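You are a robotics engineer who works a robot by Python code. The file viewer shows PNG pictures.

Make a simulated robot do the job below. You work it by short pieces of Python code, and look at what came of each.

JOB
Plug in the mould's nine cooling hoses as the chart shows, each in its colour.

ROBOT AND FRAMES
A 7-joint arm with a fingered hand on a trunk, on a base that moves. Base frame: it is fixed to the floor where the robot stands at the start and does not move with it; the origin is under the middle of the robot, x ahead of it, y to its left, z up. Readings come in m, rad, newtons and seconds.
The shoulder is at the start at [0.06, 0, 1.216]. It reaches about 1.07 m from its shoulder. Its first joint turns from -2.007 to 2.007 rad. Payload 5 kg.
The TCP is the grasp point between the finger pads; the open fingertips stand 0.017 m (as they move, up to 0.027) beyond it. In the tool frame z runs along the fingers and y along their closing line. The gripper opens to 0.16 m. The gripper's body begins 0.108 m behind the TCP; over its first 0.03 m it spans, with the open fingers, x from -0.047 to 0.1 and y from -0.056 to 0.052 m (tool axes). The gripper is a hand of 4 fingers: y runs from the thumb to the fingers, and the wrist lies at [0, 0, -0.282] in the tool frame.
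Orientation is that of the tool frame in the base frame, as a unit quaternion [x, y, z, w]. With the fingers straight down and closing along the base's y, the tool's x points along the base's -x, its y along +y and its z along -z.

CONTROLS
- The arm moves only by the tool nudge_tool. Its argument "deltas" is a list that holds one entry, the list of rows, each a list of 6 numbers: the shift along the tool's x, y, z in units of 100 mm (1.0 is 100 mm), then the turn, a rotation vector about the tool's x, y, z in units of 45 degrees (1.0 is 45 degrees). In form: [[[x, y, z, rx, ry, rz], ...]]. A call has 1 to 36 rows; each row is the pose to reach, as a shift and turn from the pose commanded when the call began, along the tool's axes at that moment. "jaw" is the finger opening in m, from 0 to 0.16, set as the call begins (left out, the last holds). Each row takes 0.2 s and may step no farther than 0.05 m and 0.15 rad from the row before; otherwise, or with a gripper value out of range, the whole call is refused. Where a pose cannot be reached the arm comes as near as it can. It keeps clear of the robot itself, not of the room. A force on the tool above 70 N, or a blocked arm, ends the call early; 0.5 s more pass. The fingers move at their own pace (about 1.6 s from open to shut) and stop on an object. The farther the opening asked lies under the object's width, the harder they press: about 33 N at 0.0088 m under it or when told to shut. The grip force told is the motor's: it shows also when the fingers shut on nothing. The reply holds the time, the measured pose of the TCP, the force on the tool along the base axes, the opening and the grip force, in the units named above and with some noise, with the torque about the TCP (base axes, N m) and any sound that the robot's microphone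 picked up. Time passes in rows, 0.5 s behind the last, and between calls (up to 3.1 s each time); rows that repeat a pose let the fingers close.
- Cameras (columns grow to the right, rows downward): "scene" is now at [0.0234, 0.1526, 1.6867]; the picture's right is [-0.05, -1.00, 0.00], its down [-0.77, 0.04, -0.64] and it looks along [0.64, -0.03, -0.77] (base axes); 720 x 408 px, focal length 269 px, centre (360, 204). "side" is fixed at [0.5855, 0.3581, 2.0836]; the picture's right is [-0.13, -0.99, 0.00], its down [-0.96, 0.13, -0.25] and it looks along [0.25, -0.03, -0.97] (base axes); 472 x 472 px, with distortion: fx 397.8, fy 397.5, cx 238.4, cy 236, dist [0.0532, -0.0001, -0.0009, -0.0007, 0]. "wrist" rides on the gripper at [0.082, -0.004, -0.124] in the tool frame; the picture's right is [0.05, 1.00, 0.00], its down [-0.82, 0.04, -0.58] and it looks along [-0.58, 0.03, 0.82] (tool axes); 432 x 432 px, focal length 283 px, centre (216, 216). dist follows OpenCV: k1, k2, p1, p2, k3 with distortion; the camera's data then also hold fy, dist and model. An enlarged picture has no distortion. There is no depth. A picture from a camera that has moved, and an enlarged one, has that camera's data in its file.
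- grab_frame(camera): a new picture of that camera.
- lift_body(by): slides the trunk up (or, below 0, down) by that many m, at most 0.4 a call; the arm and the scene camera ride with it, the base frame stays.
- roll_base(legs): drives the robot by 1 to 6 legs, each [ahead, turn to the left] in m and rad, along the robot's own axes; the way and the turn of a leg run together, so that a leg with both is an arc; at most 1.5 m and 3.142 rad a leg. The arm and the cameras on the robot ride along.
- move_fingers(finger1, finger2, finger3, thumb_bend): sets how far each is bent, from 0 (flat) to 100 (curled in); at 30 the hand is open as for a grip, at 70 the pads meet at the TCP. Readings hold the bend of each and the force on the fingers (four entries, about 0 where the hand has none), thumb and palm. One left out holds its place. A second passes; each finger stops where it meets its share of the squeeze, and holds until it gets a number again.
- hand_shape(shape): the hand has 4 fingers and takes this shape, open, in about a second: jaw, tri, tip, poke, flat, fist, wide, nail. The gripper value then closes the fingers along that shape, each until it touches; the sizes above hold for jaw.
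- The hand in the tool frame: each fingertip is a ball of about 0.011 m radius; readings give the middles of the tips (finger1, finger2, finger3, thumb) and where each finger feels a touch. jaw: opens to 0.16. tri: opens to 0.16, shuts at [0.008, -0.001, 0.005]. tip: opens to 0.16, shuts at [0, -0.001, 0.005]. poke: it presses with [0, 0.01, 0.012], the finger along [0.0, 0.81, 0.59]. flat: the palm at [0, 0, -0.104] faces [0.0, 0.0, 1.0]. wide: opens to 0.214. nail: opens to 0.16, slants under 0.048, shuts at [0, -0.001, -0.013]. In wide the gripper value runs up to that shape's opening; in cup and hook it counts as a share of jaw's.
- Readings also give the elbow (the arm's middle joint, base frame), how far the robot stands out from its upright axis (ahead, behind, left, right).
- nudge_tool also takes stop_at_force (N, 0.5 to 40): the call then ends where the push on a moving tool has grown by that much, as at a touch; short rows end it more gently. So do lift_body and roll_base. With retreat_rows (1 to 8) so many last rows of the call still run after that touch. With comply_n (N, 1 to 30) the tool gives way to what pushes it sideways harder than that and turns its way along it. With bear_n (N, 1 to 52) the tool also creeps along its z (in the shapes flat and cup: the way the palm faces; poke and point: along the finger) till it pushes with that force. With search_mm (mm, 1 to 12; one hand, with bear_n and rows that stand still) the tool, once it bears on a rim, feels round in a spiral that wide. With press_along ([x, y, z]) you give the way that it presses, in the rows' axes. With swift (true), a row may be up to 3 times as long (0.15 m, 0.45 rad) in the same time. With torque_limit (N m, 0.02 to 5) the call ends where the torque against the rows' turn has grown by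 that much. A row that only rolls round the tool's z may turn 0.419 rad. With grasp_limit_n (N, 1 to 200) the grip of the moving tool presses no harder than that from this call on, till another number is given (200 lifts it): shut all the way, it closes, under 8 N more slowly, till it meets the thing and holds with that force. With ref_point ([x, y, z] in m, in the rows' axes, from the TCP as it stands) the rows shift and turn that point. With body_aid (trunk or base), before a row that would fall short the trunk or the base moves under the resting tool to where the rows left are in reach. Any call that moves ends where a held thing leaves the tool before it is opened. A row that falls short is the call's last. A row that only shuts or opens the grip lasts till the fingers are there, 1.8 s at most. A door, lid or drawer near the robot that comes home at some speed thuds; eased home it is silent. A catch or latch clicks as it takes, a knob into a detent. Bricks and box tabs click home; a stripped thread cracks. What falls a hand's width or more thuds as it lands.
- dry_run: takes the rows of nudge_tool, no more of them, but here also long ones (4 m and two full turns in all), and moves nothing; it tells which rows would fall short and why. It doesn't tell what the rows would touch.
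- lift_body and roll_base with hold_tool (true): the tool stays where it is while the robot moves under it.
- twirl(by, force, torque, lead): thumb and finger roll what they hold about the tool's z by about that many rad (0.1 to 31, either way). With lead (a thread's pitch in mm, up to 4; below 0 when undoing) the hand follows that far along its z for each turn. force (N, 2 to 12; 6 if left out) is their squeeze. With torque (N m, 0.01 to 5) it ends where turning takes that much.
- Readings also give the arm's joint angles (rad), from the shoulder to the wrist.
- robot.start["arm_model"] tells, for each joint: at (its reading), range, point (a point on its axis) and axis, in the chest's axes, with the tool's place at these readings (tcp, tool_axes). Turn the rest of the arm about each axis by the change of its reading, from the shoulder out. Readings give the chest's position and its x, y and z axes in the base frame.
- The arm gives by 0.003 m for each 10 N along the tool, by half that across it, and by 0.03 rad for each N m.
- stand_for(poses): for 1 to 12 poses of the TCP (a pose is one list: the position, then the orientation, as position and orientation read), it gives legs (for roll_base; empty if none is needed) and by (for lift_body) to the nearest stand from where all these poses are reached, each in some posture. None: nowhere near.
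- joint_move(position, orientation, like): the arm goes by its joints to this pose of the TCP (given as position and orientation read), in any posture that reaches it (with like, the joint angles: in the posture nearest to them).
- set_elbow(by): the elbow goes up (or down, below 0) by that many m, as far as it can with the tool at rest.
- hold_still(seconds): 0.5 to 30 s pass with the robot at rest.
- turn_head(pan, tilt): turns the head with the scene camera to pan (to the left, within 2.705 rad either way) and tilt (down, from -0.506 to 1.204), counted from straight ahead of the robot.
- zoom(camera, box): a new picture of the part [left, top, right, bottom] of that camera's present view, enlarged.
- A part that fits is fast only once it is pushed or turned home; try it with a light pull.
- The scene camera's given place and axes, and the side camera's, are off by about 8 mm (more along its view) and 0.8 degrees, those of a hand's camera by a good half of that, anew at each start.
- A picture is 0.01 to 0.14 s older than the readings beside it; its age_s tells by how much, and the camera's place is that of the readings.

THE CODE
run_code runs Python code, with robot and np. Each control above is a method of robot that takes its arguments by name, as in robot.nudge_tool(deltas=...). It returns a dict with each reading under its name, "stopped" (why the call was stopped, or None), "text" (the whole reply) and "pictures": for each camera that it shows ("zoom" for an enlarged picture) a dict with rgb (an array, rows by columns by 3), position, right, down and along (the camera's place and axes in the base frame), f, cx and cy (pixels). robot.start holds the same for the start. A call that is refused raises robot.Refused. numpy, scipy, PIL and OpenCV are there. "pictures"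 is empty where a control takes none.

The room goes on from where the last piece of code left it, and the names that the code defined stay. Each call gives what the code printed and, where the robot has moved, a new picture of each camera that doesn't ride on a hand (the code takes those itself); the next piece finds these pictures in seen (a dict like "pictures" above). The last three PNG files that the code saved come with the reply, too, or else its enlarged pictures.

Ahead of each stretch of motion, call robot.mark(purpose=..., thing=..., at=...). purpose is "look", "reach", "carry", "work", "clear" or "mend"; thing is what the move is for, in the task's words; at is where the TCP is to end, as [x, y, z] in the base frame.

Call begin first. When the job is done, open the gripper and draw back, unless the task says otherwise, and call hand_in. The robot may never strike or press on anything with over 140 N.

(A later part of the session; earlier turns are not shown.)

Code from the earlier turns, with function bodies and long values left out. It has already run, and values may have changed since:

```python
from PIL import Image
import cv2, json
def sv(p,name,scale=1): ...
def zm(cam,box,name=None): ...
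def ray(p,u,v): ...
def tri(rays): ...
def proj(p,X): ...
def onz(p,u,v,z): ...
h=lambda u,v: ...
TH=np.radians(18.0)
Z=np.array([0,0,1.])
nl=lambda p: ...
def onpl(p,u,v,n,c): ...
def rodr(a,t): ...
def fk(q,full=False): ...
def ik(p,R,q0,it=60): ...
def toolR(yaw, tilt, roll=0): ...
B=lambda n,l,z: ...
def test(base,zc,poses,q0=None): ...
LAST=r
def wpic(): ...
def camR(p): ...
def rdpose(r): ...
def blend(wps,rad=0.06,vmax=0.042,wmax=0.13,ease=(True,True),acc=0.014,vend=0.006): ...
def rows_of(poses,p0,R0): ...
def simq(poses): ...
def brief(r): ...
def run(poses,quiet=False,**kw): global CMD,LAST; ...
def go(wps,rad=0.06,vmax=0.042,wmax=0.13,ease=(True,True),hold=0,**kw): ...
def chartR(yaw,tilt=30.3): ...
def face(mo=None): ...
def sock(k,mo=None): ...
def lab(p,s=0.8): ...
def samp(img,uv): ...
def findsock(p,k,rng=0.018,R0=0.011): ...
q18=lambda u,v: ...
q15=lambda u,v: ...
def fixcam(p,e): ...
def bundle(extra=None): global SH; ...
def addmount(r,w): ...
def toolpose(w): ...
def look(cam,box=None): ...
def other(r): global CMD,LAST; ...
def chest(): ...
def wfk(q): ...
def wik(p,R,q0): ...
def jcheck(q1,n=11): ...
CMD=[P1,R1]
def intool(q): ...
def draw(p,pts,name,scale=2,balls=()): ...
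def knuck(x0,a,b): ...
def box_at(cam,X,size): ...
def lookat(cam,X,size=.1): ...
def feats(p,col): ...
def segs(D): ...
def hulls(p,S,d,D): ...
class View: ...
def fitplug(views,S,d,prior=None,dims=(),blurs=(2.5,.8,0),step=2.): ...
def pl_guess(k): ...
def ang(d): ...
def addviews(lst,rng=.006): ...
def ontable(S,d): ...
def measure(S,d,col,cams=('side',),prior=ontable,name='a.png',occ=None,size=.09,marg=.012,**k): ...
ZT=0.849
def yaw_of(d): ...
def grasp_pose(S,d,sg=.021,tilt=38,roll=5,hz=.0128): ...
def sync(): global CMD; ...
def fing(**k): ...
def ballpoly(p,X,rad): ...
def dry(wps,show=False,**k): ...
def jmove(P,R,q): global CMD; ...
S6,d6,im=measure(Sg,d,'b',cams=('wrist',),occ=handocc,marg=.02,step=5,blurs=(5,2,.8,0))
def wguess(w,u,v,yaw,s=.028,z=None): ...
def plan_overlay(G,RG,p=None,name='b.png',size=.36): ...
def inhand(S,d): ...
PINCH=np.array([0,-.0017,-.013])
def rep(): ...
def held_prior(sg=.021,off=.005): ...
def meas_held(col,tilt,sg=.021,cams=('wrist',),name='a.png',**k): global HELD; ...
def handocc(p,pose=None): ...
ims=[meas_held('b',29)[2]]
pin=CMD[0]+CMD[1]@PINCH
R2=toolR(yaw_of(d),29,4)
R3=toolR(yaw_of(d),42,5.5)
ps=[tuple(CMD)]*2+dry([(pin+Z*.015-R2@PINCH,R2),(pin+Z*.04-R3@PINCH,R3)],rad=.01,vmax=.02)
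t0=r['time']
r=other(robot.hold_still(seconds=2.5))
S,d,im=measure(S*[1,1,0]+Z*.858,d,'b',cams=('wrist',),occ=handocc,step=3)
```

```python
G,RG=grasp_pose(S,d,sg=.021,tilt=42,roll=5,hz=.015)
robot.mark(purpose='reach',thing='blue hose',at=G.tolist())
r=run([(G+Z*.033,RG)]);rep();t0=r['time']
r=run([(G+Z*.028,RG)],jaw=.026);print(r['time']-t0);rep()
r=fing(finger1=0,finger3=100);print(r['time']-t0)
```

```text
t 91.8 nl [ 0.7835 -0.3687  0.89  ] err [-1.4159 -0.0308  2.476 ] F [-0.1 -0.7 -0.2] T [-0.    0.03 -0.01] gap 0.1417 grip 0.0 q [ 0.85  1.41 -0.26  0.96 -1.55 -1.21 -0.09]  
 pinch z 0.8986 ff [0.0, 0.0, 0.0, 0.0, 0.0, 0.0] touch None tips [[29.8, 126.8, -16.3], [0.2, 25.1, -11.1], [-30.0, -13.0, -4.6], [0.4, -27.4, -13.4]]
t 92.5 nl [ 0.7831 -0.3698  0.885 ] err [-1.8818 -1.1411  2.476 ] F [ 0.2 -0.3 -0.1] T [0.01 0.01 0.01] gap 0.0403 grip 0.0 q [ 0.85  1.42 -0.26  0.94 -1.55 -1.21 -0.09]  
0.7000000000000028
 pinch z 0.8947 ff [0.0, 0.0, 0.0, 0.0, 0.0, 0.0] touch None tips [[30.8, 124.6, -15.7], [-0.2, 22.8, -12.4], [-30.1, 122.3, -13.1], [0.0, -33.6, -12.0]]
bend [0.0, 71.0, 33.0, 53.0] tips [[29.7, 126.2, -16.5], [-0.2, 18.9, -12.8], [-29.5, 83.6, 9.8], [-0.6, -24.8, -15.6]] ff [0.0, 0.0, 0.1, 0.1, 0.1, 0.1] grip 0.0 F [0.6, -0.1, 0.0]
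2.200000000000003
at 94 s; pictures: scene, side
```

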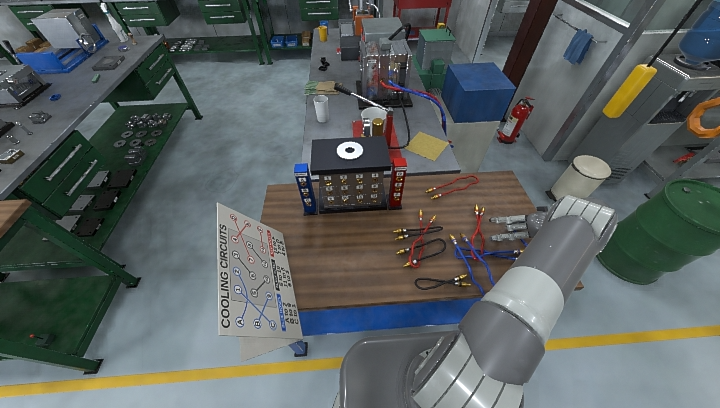

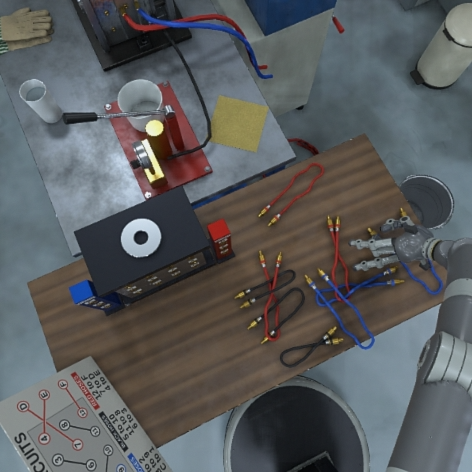

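```python
r=other(robot.hold_still(seconds=3.5));print(r['time']-t0);rep()
sync();S,d,im=measure(S,d,'b',cams=('wrist',),occ=handocc,step=2)
sv(wpic(),'b.png',1.3)
```

```text
5.700000000000003
 pinch z 0.8946 ff [0.0, 0.1, 0.0, 0.0, 0.0, 0.1] touch None tips [[29.7, 126.2, -16.5], [-0.2, 18.9, -12.8], [-29.8, -22.7, -18.8], [0.2, -26.5, -15.2]]
plug [ 0.7989 -0.3665  0.8588] (17.3, 0.4) 245
at 97 s; pictures: scene, side, a.png, b.png
```

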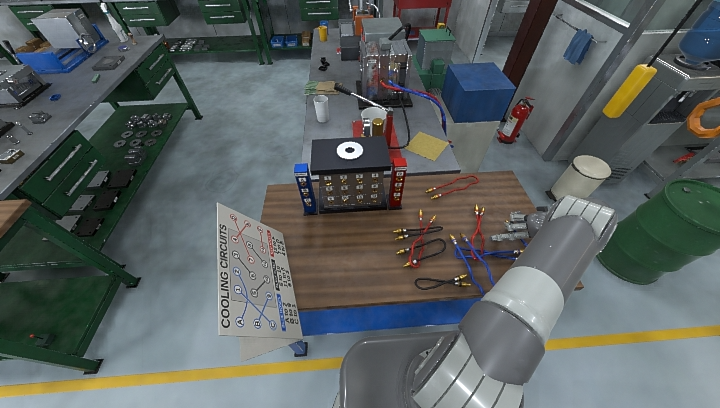

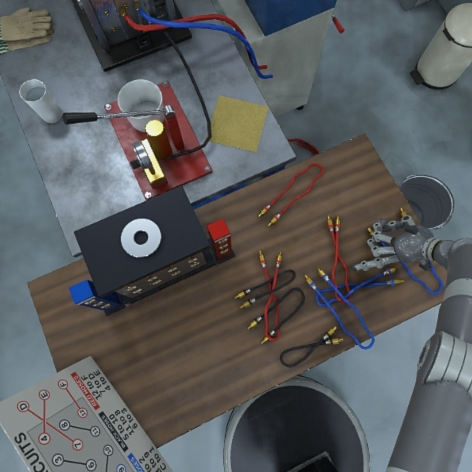

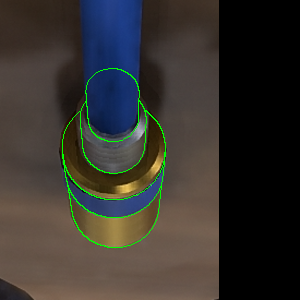

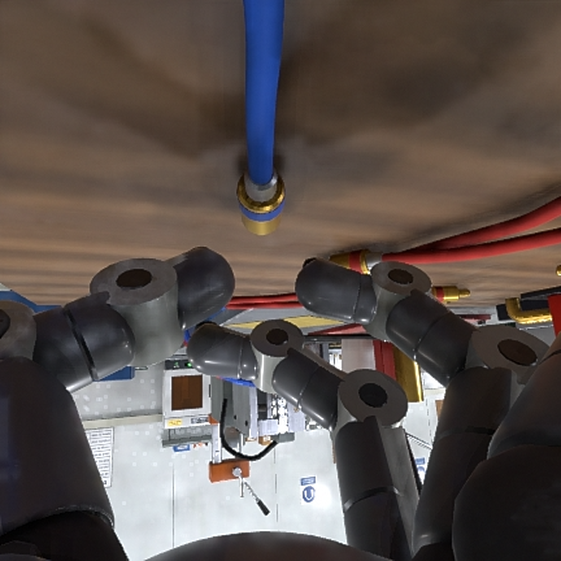

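```python
G,RG=grasp_pose(S-d*.001,d,sg=.021,tilt=42,roll=5,hz=.015)
r=run(dry([(G+Z*.008,RG),(G-Z*.003,RG)],rad=.002,vmax=.005),stop_at_force=4);rep()
P,R=toolpose(wpic());print('roll',np.degrees(np.arcsin(R[2,1])))
S,d,im=measure(S,d,'b',cams=('wrist','side'),occ=handocc,step=2);inhand(S,d)
sv(zm('wrist',[100,130,330,300]),'b.png',1.5)
```

```text
t 99.6 nl [ 0.7868 -0.3679  0.8574] err [0. 0. 0.] F [0.1 0.4 0.7] T [ 0.    0.01 -0.01] gap 0.1399 grip 0.6 q [ 0.85  1.49 -0.26  0.88 -1.55 -1.19 -0.09] STOP stopped in row 7: the force on the tool changed by as much as was asked; the commanded pose now lies on the row's line, as far along as the tool got 
 pinch z 0.8674 ff [0.1, 0.0, 0.0, 0.0, 0.9, 0.0] touch [None, None, None, [0.0072, -0.0246, -0.0001]] tips [[29.7, 126.2, -16.5], [-0.2, 18.9, -12.8], [-30.6, -26.3, -44.6], [0.2, -26.5, -15.2]]
roll 5.130613283342139
plug [ 0.8007 -0.3667  0.8575] (19.0, -2.3) 758
pinch: behind shoulder 23.2, above axis 9.6, plug left of mid 1.5 mm; tilt 44.5 yaw off 1.5
at 100 s; pictures: scene, side, a.png, b.png
```

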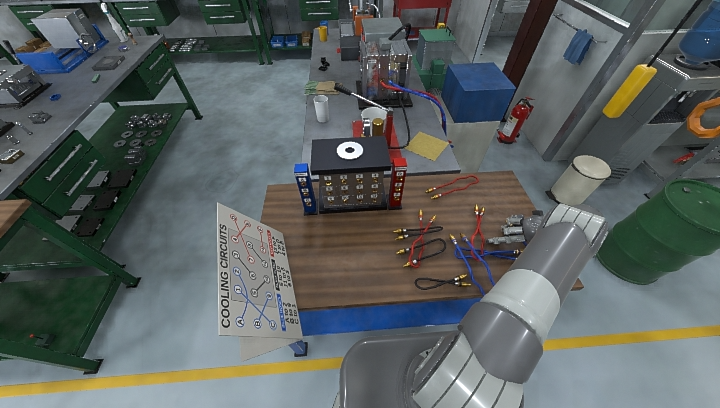

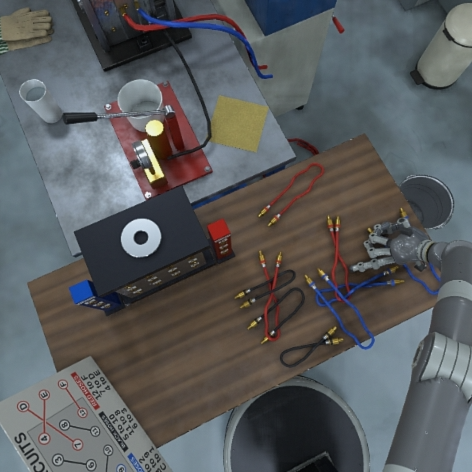

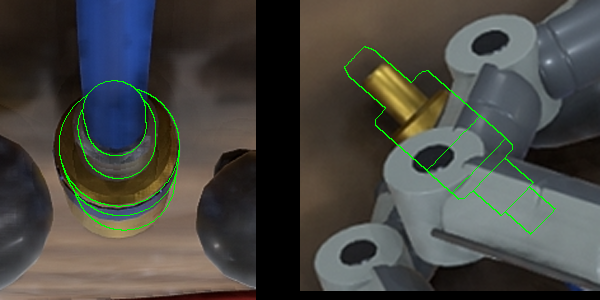

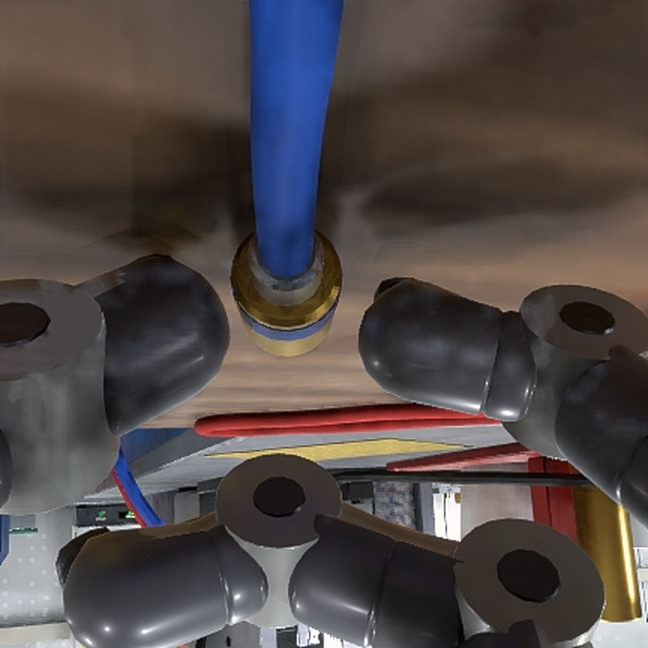

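```python
robot.mark(purpose='mend',thing='blue hose',at=(G+Z*.04).tolist())
sync();r=run(dry([(G+Z*.04,RG)],vmax=.025))
ims=[];snap=lambda:ims.append(cv2.resize(zm('wrist',[20,130,400,340])['rgb'],(432,432))[90:330])
snap()
r=other(robot.hand_shape(shape='nail'));print(r['time']);rep();snap()
r=run([(G+Z*.036,RG)],jaw=.029)
r=run([tuple(CMD)],jaw=.029) if r['finger_gap']>.031 else r
print(r['time']);rep();snap()
r=fing(finger1=0,finger3=100);snap()
Image.fromarray(np.vstack([np.hstack(ims[:2]),np.hstack(ims[2:])])).save('a.png')
```

```text
t 100.7 nl [ 0.7843 -0.3676  0.8943] err [-1.1244  0.3774 -0.224 ] F [0.1 0.1 0.3] T [-0.02  0.01  0.04] gap 0.14 grip 0.1 q [ 0.84  1.39 -0.26  0.98 -1.54 -1.2  -0.11]  
101.6
 pinch z 0.9027 ff [0.0, 0.0, 0.0, 0.1, 0.1, 0.0] touch None tips [[29.4, 125.0, -15.3], [-0.8, 89.1, 7.1], [-29.7, 114.5, -6.8], [-0.2, -89.4, 4.7]]
t 102.3 nl [ 0.7849 -0.368   0.8899] err [-0.4896  0.066  -0.624 ] F [-0.9  0.3  0. ] T [-0.05 -0.    0.03] gap 0.1294 grip 0.1 q [ 0.84  1.4  -0.26  0.97 -1.54 -1.2  -0.11]  
t 103.1 nl [ 0.7849 -0.368   0.8894] err [-0.4896  0.066  -1.124 ] F [0.  0.7 0.3] T [-0.01  0.03 -0.02] gap 0.08 grip 0.0 q [ 0.84  1.4  -0.26  0.97 -1.54 -1.2  -0.11]  
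103.1
 pinch z 0.8991 ff [0.0, 0.1, 0.0, 0.0, 0.0, 0.0] touch None tips [[29.4, 125.0, -15.3], [0.0, 39.7, -1.2], [-29.8, 124.3, -15.3], [0.5, -60.5, 3.8]]
bend [0.0, 68.0, 32.0, 50.0] tips [[30.1, 126.2, -16.1], [-0.3, 25.5, -12.2], [-30.1, 84.9, 9.1], [0.2, -33.1, -13.6]] ff [0.1, 0.1, 0.0, 0.1, 0.0, 0.1] grip 0.1 F [-0.5, -0.7, -0.3]
at 105 s; pictures: scene, side, a.png
```

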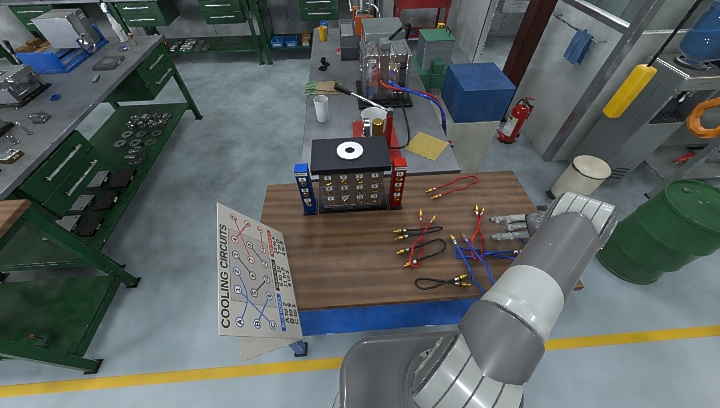

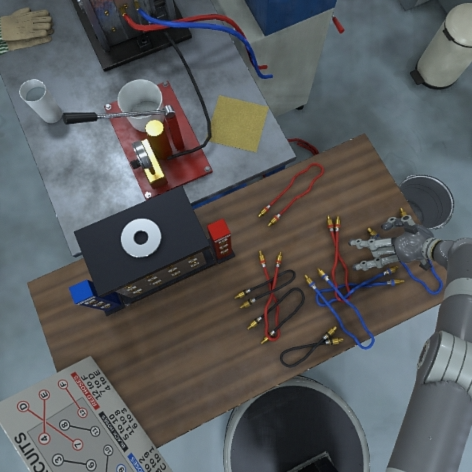

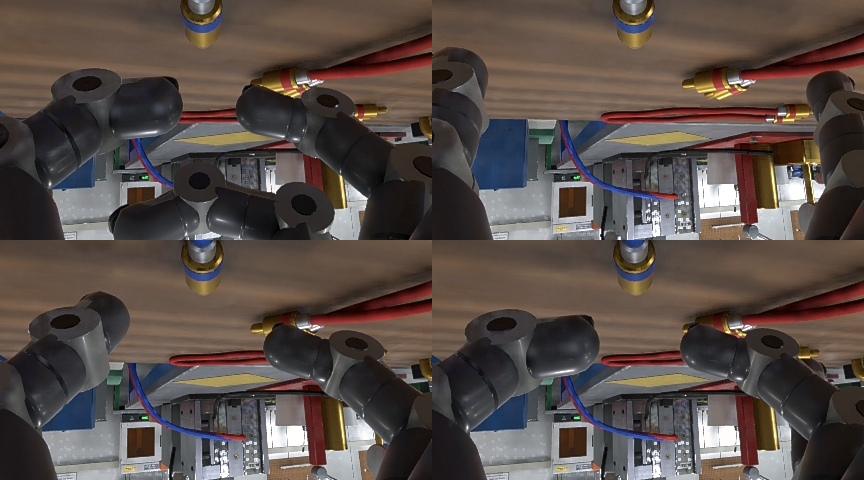

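```python
ims=[];snap=lambda:ims.append(cv2.resize(zm('wrist',[40,130,300,340])['rgb'],(300,300))[40:220])
snap()
for i in range(5):
    r=other(robot.hold_still(seconds=1.0));print(r['time'],r['bend'],(np.array(r['fingertips'])*1e3).round(1).tolist()[1:],r['finger forces']);snap()
Image.fromarray(np.vstack([np.hstack(ims[:3]),np.hstack(ims[3:])])).save('a.png')
```

```text
105.8 [0.0, 68.0, 52.0, 50.0] [[-0.3, 25.5, -12.2], [-31.0, 43.5, 13.5], [0.2, -33.1, -13.6]] [0.0, 0.0, 0.0, 0.0, 0.0, 0.0]
106.8 [0.0, 68.0, 72.0, 42.0] [[-0.3, 25.5, -12.2], [-29.7, 6.0, 6.1], [0.2, -33.1, -12.8]] [0.1, 0.1, 0.1, 0.0, 0.1, 0.1]
107.8 [0.0, 68.0, 82.0, 45.0] [[-0.3, 25.5, -12.2], [-29.6, -17.9, -10.2], [0.3, -32.2, -14.0]] [0.0, 0.0, 0.0, 0.0, 0.0, 0.0]
108.8 [0.0, 68.0, 88.0, 45.0] [[-0.3, 25.5, -12.2], [-30.3, -23.3, -23.4], [0.3, -32.2, -14.0]] [0.1, 0.1, 0.0, 0.1, 0.1, 0.0]
109.8 [0.0, 68.0, 93.0, 45.0] [[-0.3, 25.5, -12.2], [-30.2, -27.3, -34.9], [0.3, -32.2, -14.0]] [0.0, 0.1, 0.1, 0.0, 0.1, 0.0]
at 110 s; pictures: scene, side, a.png
```

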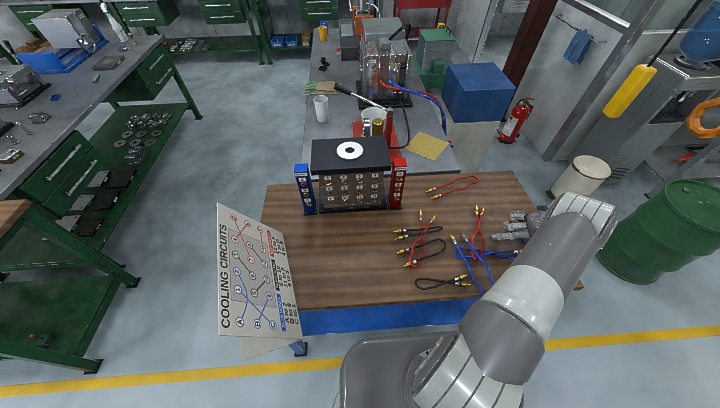

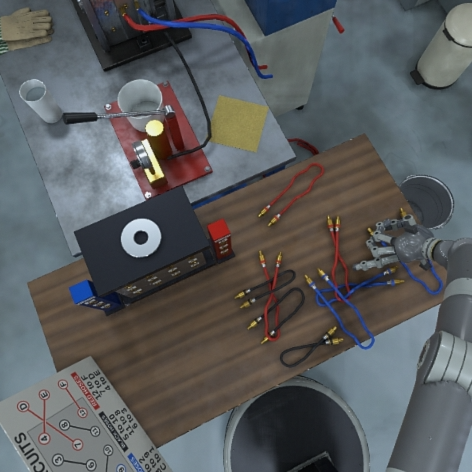

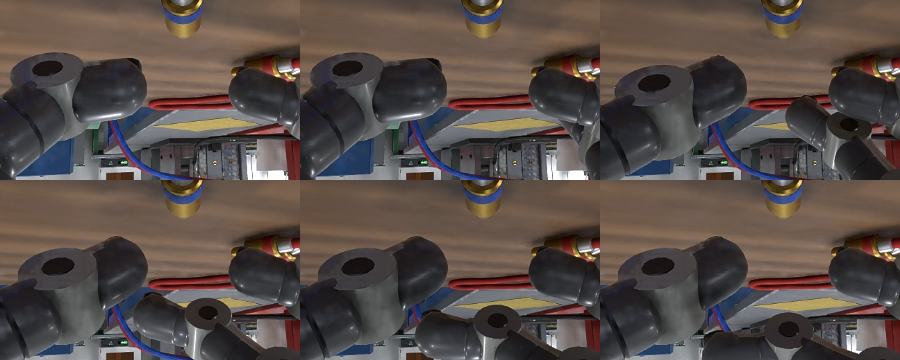

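```python
ims=[]
r=other(robot.hold_still(seconds=1.8));rep();snap()
sync();robot.mark(purpose='reach',thing='blue hose',at=G.tolist())
Sg=S6 if False else B(.7975,-.3668,.858);a=TH+np.radians(17.3);dg=np.array([np.cos(a),np.sin(a),0])
S,d,im=measure(Sg,dg,'b',cams=('wrist',),occ=handocc,step=2)
G,RG=grasp_pose(S,d,sg=.021,tilt=42,roll=5,hz=.015)
r=run(dry([(G+Z*.008,RG),(G-Z*.003,RG)],rad=.002,vmax=.005),stop_at_force=4);rep();snap()
Image.fromarray(np.hstack(ims)).save('b.png')
```

```text
pinch z 0.8992 ff [0.0, 0.1, 0.1, 0.0, 0.0, 0.0] touch None tips [[30.1, 126.2, -16.1], [-0.3, 25.5, -12.2], [-30.4, -26.4, -52.9], [0.3, -32.2, -14.0]]
plug [ 0.7981 -0.3665  0.8587] (17.0, 0.9) 221
t 113.9 nl [ 0.7866 -0.3684  0.8576] err [0. 0. 0.] F [ 0.4 -0.9  2.9] T [-0.06  0.01  0.  ] gap 0.146 grip 1.3 q [ 0.85  1.49 -0.26  0.88 -1.54 -1.19 -0.09] STOP stopped in row 8: the force on the tool changed by as much as was asked; the commanded pose now lies on the row's line, as far along as the tool got 
 pinch z 0.8664 ff [0.1, 0.0, 0.1, 0.0, 1.7, 0.0] touch [None, None, None, [0.0081, -0.0314, 0.0002]] tips [[30.1, 126.2, -16.1], [-0.3, 25.5, -12.2], [-30.4, -26.4, -52.9], [0.3, -32.2, -14.0]]
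at 114 s; pictures: scene, side, a.png, b.png
```

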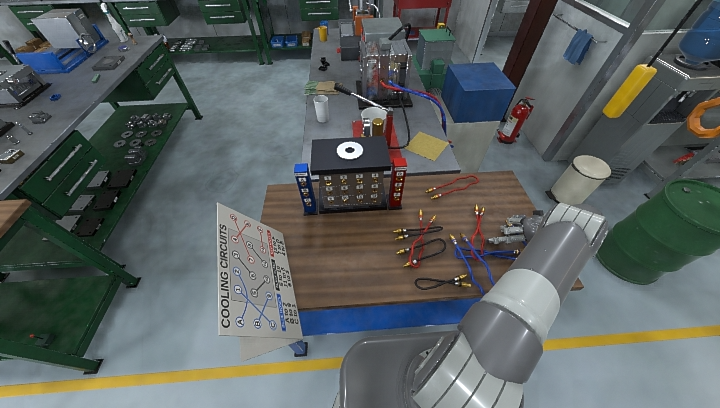

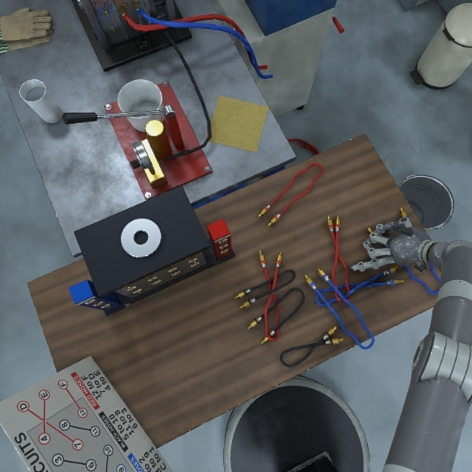

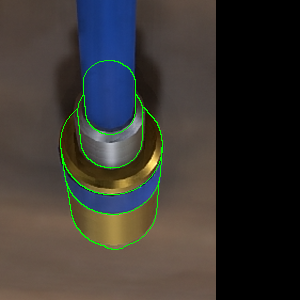

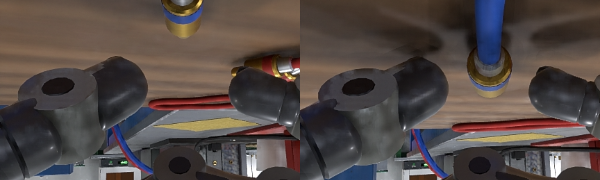

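```python
ims=[];snap()
r=run([(CMD[0]-Z*.0015,CMD[1])]*3);rep();print(r['bend']);snap()
r=run([(CMD[0]-Z*.002,CMD[1])]*3);rep();print(r['bend']);snap()
Image.fromarray(np.hstack(ims)).save('b.png')
```

```text
t 114.7 nl [ 0.7868 -0.3688  0.8573] err [ 0.1926 -0.378   1.2   ] F [ 0.4 -0.2  4.7] T [-0.15 -0.    0.02] gap 0.1459 grip 2.3 q [ 0.85  1.49 -0.26  0.88 -1.54 -1.19 -0.1 ]  
 pinch z 0.8660 ff [0.1, 0.0, 0.0, 0.1, 4.3, 0.1] touch [None, None, None, [0.0086, -0.0314, 0.0011]] tips [[30.1, 126.2, -16.1], [-0.3, 25.5, -12.2], [-30.4, -26.4, -52.9], [0.3, -32.2, -14.0]]
[0.0, 68.0, 100.0, 45.0]
t 115.4 nl [ 0.7868 -0.3687  0.8571] err [ 0.2235 -0.2829  3.    ] F [ 1.1 -1.8  6.3] T [-0.18 -0.03  0.01] gap 0.1459 grip 2.9 q [ 0.85  1.49 -0.26  0.88 -1.53 -1.19 -0.1 ]  
 pinch z 0.8676 ff [0.1, 0.1, 0.0, 0.1, 6.0, 0.1] touch [None, None, None, [0.0072, -0.0305, 0.0011]] tips [[30.1, 126.2, -16.1], [-0.3, 25.5, -12.2], [-30.4, -26.4, -52.9], [0.3, -32.2, -14.0]]
[0.0, 68.0, 100.0, 45.0]
at 115 s; pictures: scene, side, b.png
```

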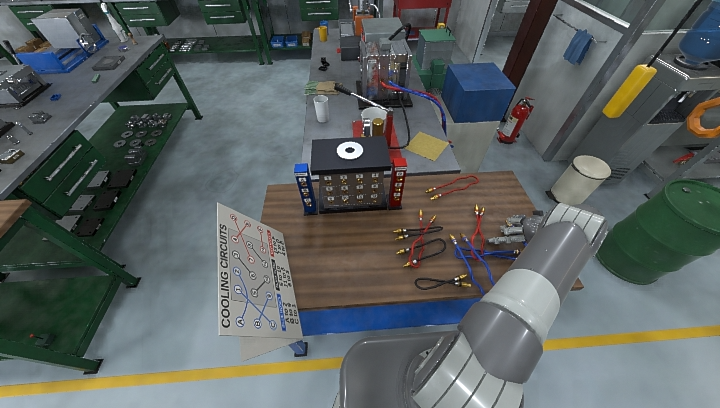

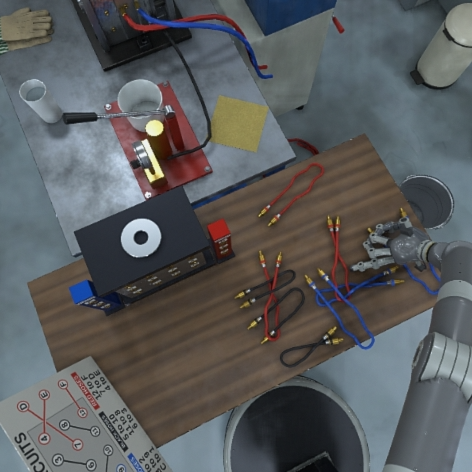

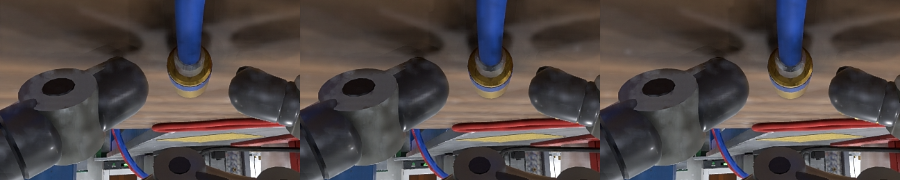

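```python
robot.mark(purpose='mend',thing='blue hose',at=(G+Z*.035).tolist())
lf=np.cross(Z,d)
r=run(dry([(G+Z*.018,RG),(G+Z*.038-lf*.02,toolR(yaw_of(d),35,9))],vmax=.025,rad=.008))
r=fing(finger2=53,thumb_bend=80)
r=other(robot.hold_still(seconds=.8));rep();print(r['bend'])
sync();wz=look('wrist',[100,110,340,330]);draw(intool(wz),[],'a.png',1.6,[(t,.01) for t in LAST['fingertips']])
```

```text
t 116.6 nl [ 0.7905 -0.3877  0.8915] err [-0.9528 -0.9684 -1.024 ] F [ 0.2 -0.1  0.9] T [-0.   -0.01  0.01] gap 0.1464 grip 0.1 q [ 0.84  1.52 -0.34  0.65 -1.66 -1.36  0.27]  
bend [0.0, 62.0, 100.0, 85.0] tips [[30.1, 126.2, -16.1], [-1.1, 30.4, -2.3], [-30.4, -26.4, -52.9], [0.0, -8.8, -7.3]] ff [0.1, 0.0, 0.0, 0.0, 0.0, 0.0] grip 0.0 F [-0.2, -0.7, 0.2]
 pinch z 0.9012 ff [0.0, 0.0, 0.0, 0.0, 0.1, 0.0] touch None tips [[30.1, 126.2, -16.1], [-0.3, 39.1, 3.2], [-30.4, -26.4, -52.9], [-0.2, 8.9, -14.8]]
[0.0, 57.0, 100.0, 81.0]
at 119 s; pictures: scene, side, a.png
```

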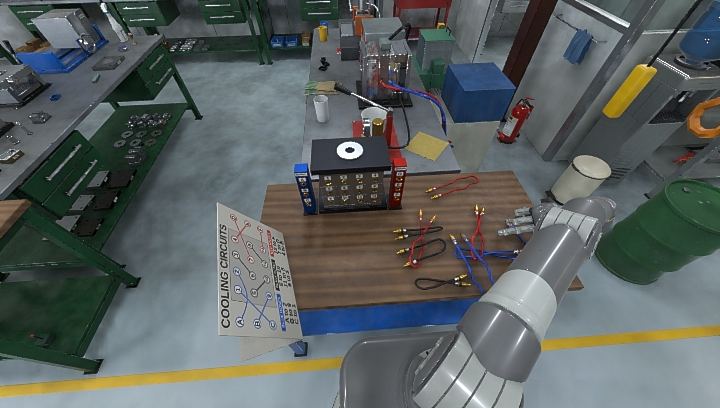

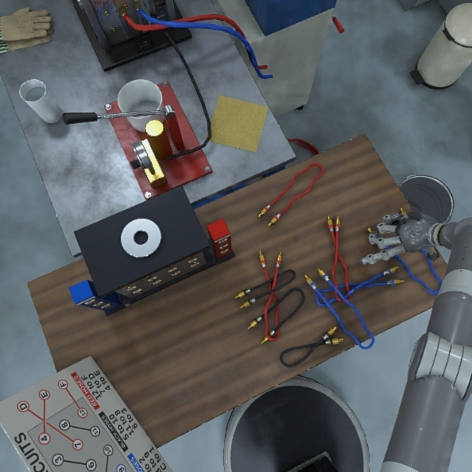

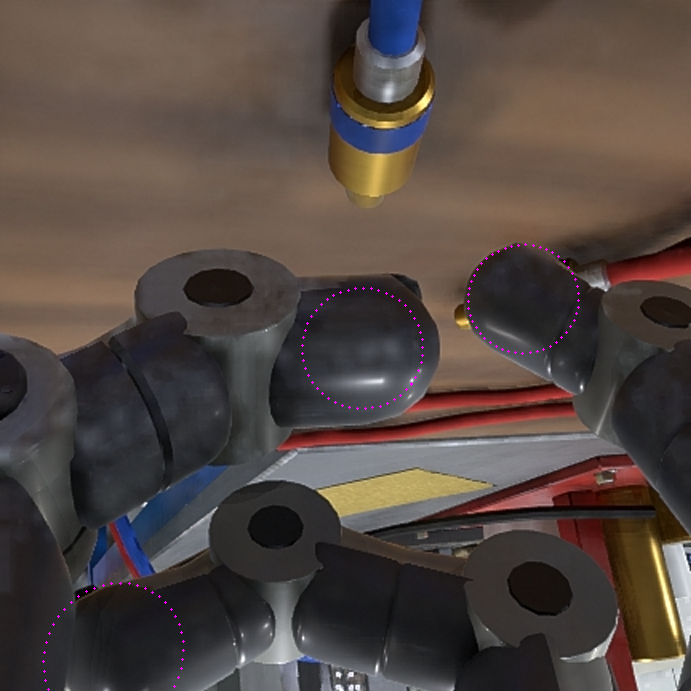

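```python
r=fing(finger2=54,thumb_bend=76)
r=other(robot.hold_still(seconds=.6));rep();print(r['bend'])
wz=look('wrist',[100,110,340,330]);draw(intool(wz),[],'a.png',1.6,[(t,.01) for t in LAST['fingertips']])
def lows(R,T=None):
    T=np.array(T if T is not None else LAST['fingertips']);dn=-R[2]
    th=max(dn@(T[3]+np.array(o)) for o in [(.008,.006,.014),(.008,-.005,.011)]);f2=max(dn@(T[1]+np.array([.0063,.0045,.011])),dn@T[1]+.009);f1=dn@T[0]+.0095
    return th,f2,f1
for ro in (6,9,12,15): print(ro,(np.array(lows(toolR(0,35,ro)))*1e3).round(1))
```

```text
bend [0.0, 54.0, 100.0, 78.0] tips [[30.1, 126.2, -16.1], [0.4, 42.7, 6.0], [-30.4, -26.4, -52.9], [-0.4, 5.5, -13.4]] ff [0.1, 0.1, 0.1, 0.0, 0.0, 0.0] grip 0.0 F [0.0, 0.6, -0.1]
 pinch z 0.9012 ff [0.0, 0.0, 0.0, 0.1, 0.0, 0.0] touch None tips [[30.1, 126.2, -16.1], [0.4, 42.7, 6.0], [-30.4, -26.4, -52.9], [0.0, 5.7, -12.7]]
[0.0, 54.0, 100.0, 77.0]
6 [ 4.4 12.7  0.4]
9 [ 3.8 10.2 -6.2]
12 [  3.1   7.6 -12.8]
15 [  2.9   4.9 -19.2]
at 120 s; pictures: scene, side, a.png
```

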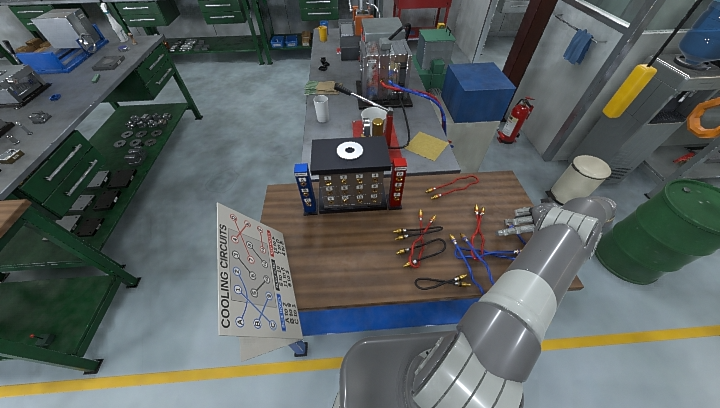

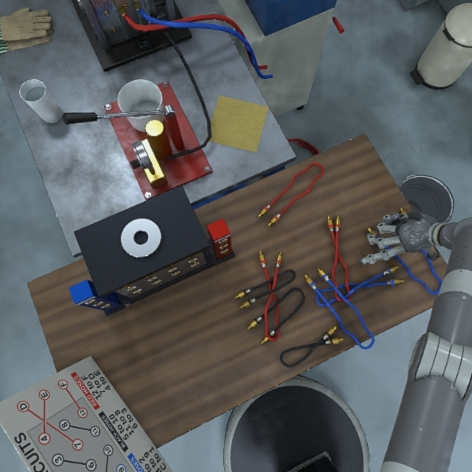

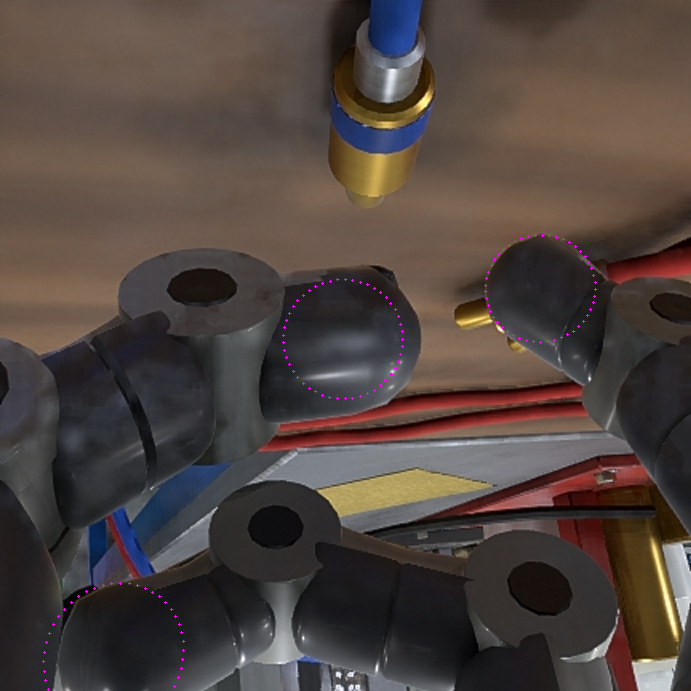

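```python
r=fing(finger2=55,thumb_bend=72.5)
r=other(robot.hold_still(seconds=.6));rep();print(r['bend'])
wz=look('wrist',[100,110,340,330]);draw(intool(wz),[],'a.png',1.3,[(t,.01) for t in LAST['fingertips']])
```

```text
bend [0.0, 55.0, 100.0, 72.0] tips [[30.1, 126.2, -16.1], [0.1, 40.4, 7.2], [-30.4, -26.4, -52.9], [-0.1, -5.4, -0.2]] ff [0.0, 0.1, 0.0, 0.1, 0.0, 0.0] grip 0.0 F [-0.1, -0.5, -0.1]
 pinch z 0.9011 ff [0.0, 0.1, 0.1, 0.1, 0.0, 0.1] touch None tips [[30.1, 126.2, -16.1], [0.1, 40.4, 7.2], [-30.4, -26.4, -52.9], [0.2, -7.7, 2.0]]
[0.0, 55.0, 100.0, 72.0]
at 122 s; pictures: scene, side, a.png
```

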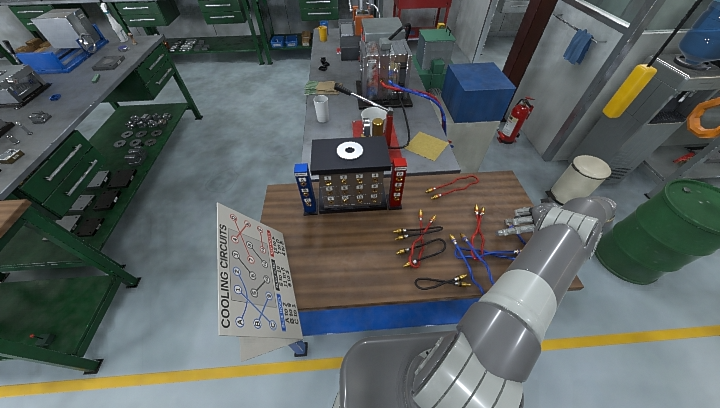

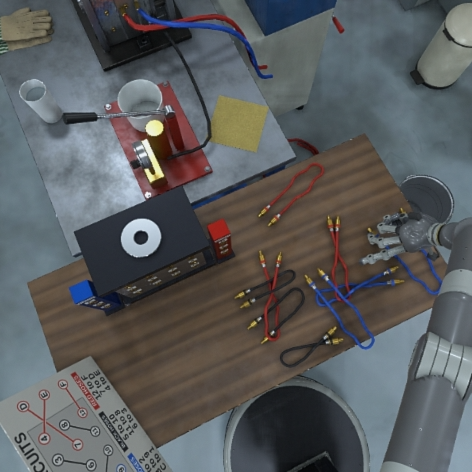

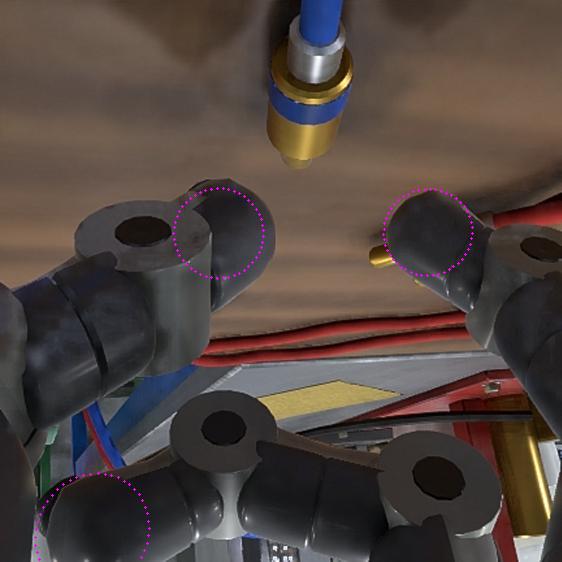

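```python
r=fing(thumb_bend=74.3)
rep();print(r['bend'])
wz=look('wrist',[100,110,340,330]);draw(intool(wz),[],'a.png',1.3,[(t,.01) for t in LAST['fingertips']])
```

```text
bend [0.0, 55.0, 100.0, 74.0] tips [[30.1, 126.2, -16.1], [0.1, 40.4, 7.2], [-30.4, -26.4, -52.9], [-0.2, -4.9, -0.3]] ff [0.0, 0.0, 0.1, 0.0, 0.0, 0.0] grip 0.0 F [0.2, -0.6, -0.1]
 pinch z 0.9011 ff [0.0, 0.0, 0.1, 0.0, 0.0, 0.0] touch None tips [[30.1, 126.2, -16.1], [0.1, 40.4, 7.2], [-30.4, -26.4, -52.9], [-0.2, -4.9, -0.3]]
[0.0, 55.0, 100.0, 74.0]
at 123 s; pictures: scene, side, a.png
```

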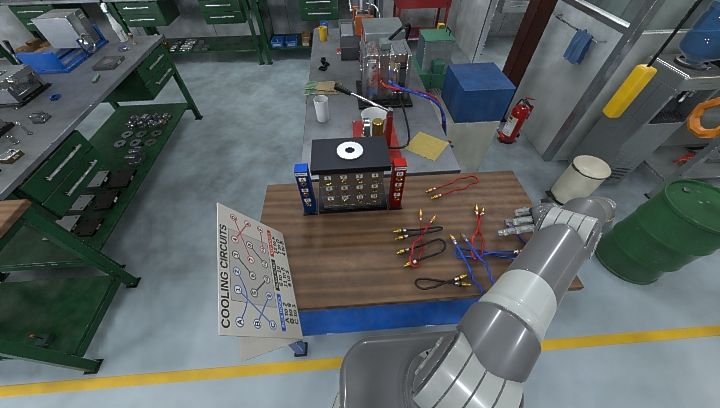

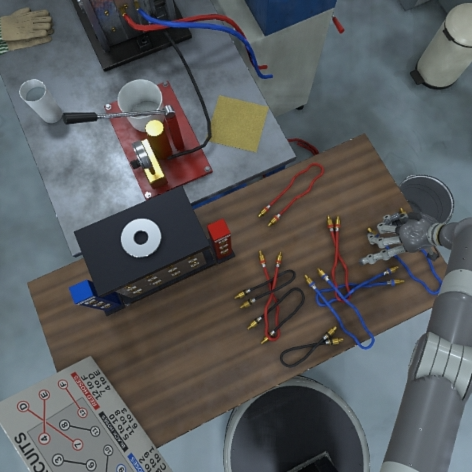

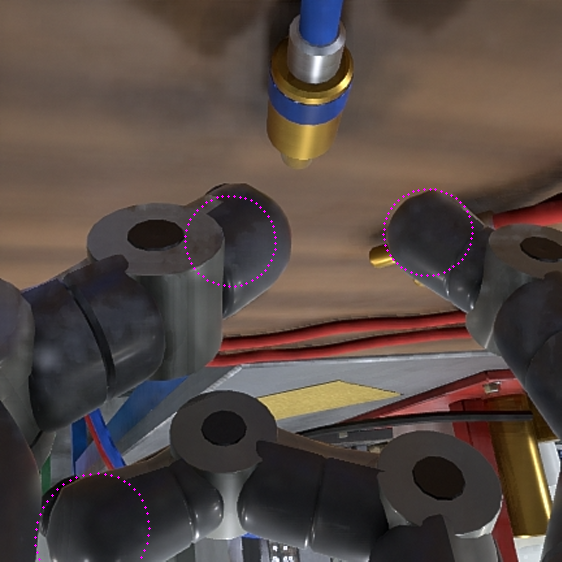

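```python
r=fing(thumb_bend=76.5)
def setframe(T=None):
    global VR,PINCH
    T=np.array(T if T is not None else LAST['fingertips']);t=T[3]*[0,1,1];dz=.0065-t[2];f=np.array([0,t[1]+np.sqrt(.0375**2-dz**2),.0065]);u=(f-t)/np.linalg.norm(f-t)
    VR=np.c_[[1,0,0],u,np.cross([1,0,0],u)];PINCH=t+u*.0205;print('beta',np.degrees(np.arcsin(u[2])).round(1),'pinch',PINCH,'finger contact y',f[1].round(4))
setframe()
def handR(yaw,tilt,roll=0): return toolR(yaw,tilt,roll)@VR.T
def grasp_pose(S,d,sg=.021,tilt=38,roll=-5,hz=.0135,side=.0015):
    R=handR(yaw_of(d),tilt,roll);P=S-d*sg-np.cross(Z,d)*side;P=np.array([P[0],P[1],ZT+hz]) if hz is not None else P
    return P-R@PINCH,R
sync();S,d,im=measure(S,d,'b',cams=('wrist',),occ=handocc,step=2)
G,RG=grasp_pose(S,d,tilt=37,roll=-5);print((np.array(lows(RG))*1e3).round(1),-RG[2]@PINCH)
robot.mark(purpose='reach',thing='blue hose',at=G.tolist())
r=run(dry([(G+Z*.02,RG),(G+Z*.009,RG)],rad=.004,vmax=.015));sync()
r=run(dry([(G-Z*.003,RG)],vmax=.004),stop_at_force=4);rep()
sv(zm('wrist',[130,120,340,290]),'b.png',1.4)
```

```text
bend [0.0, 55.0, 100.0, 76.0] tips [[30.1, 126.2, -16.1], [0.1, 40.4, 7.2], [-30.4, -26.4, -52.9], [-0.2, -0.3, -2.0]] ff [0.0, 0.1, 0.0, 0.0, 0.1, 0.0] grip 0.0 F [-0.6, 0.9, -0.7]
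beta 13.1 pinch [0.     0.0197 0.0026] finger contact y 0.0362
plug [ 0.7955 -0.3682  0.858 ] (17.2, -0.0) 195
[13.7 14.   2.7] 0.0002260385185632481
t 124.7 nl [ 0.7835 -0.3931  0.8724] err [0.6603 1.2724 0.674 ] F [0.8 0.6 0.2] T [-0.03  0.02 -0.02] gap 0.1159 grip 0.0 q [ 0.9   1.66 -0.32  0.42 -1.66 -1.46  0.23]  
t 126.1 nl [ 0.7822 -0.3951  0.8648] err [0. 0. 0.] F [-0.2 -0.4  0.9] T [ 0.08  0.01 -0.02] gap 0.1159 grip 0.9 q [ 0.9   1.67 -0.32  0.41 -1.66 -1.44  0.22] STOP stopped in row 4: the force on the tool changed by as much as was asked; the commanded pose now lies on the row's line, as far along as the tool got 
 pinch z 0.8656 ff [0.0, 1.1, 0.0, 0.0, 0.0, 0.0] touch [None, [0.0059, 0.04, 0.0188], None, None] tips [[30.1, 126.2, -16.1], [0.1, 40.4, 5.6], [-30.4, -26.4, -52.9], [-0.2, -0.3, -2.0]]
at 126 s; pictures: scene, side, a.png, b.png
```

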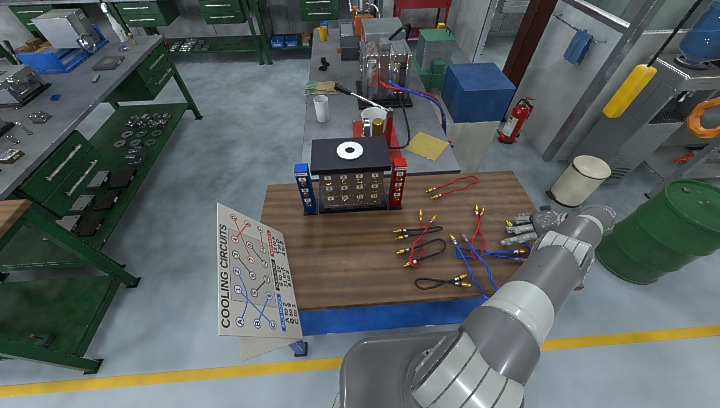

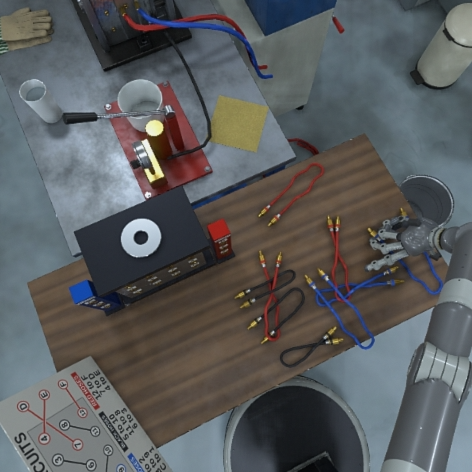

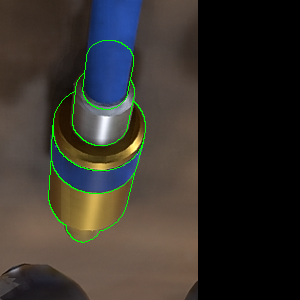

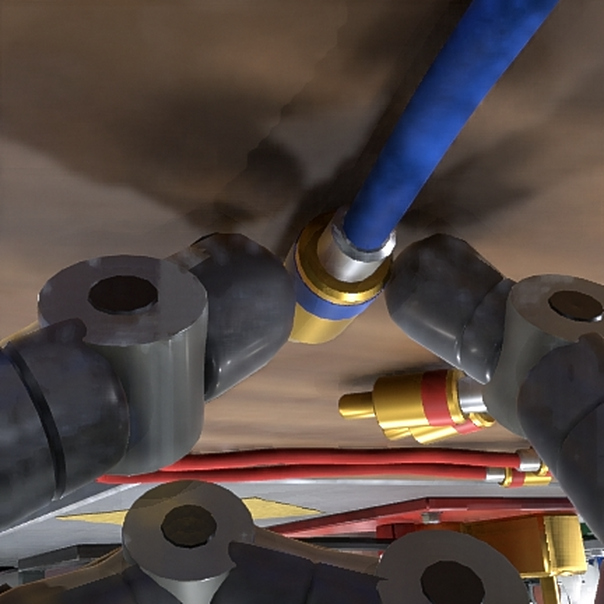

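```python
pin=CMD[0]+CMD[1]@PINCH;R2=handR(yaw_of(d),37,-1)
r=run([(pin-Z*.0012-R2@PINCH,R2),(pin-Z*.002-R2@PINCH,R2),(pin-Z*.0025-R2@PINCH,R2)]);rep()
r=fing(finger2=68);rep()
S,d,im=measure(S,d,'b',cams=('wrist',),occ=handocc,step=2);inhand(S,d)
sv(zm('wrist',[130,120,340,290]),'b.png',1.4)
```

```text
t 126.8 nl [ 0.7819 -0.3933  0.8632] err [-0.344   1.7914  2.4196] F [ 0.9 -0.2  1.2] T [-0.03  0.03  0.01] gap 0.1163 grip 0.4 q [ 0.94  1.77 -0.34  0.2  -1.65 -1.53  0.36]  
 pinch z 0.8643 ff [0.0, 0.0, 0.1, 0.1, 0.8, 0.0] touch [None, None, None, [0.0086, -0.0004, 0.0128]] tips [[30.1, 126.2, -16.1], [0.5, 40.9, 6.4], [-30.4, -26.4, -52.9], [-0.4, -0.4, -3.2]]
bend [0.0, 58.0, 100.0, 76.0] tips [[30.1, 126.2, -16.1], [0.1, 34.5, 8.6], [-30.4, -26.4, -52.9], [0.5, -0.3, -2.5]] ff [0.1, 5.2, 0.0, 0.1, 0.7, 0.0] grip 2.7 F [-1.0, 1.1, 5.5]
 pinch z 0.8670 ff [0.1, 5.2, 0.0, 0.1, 0.7, 0.0] touch [None, [0.0057, 0.0335, 0.0199], None, [0.0018, 0.0093, 0.0044]] tips [[30.1, 126.2, -16.1], [0.1, 34.5, 8.6], [-30.4, -26.4, -52.9], [0.5, -0.3, -2.5]]
plug [ 0.799  -0.369   0.8588] (14.4, 1.7) 276
pinch: behind shoulder 24.9, above axis 7.9, plug left of mid 2.4 mm; tilt 33.6 yaw off -10.6
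at 128 s; pictures: scene, side, a.png, b.png
```

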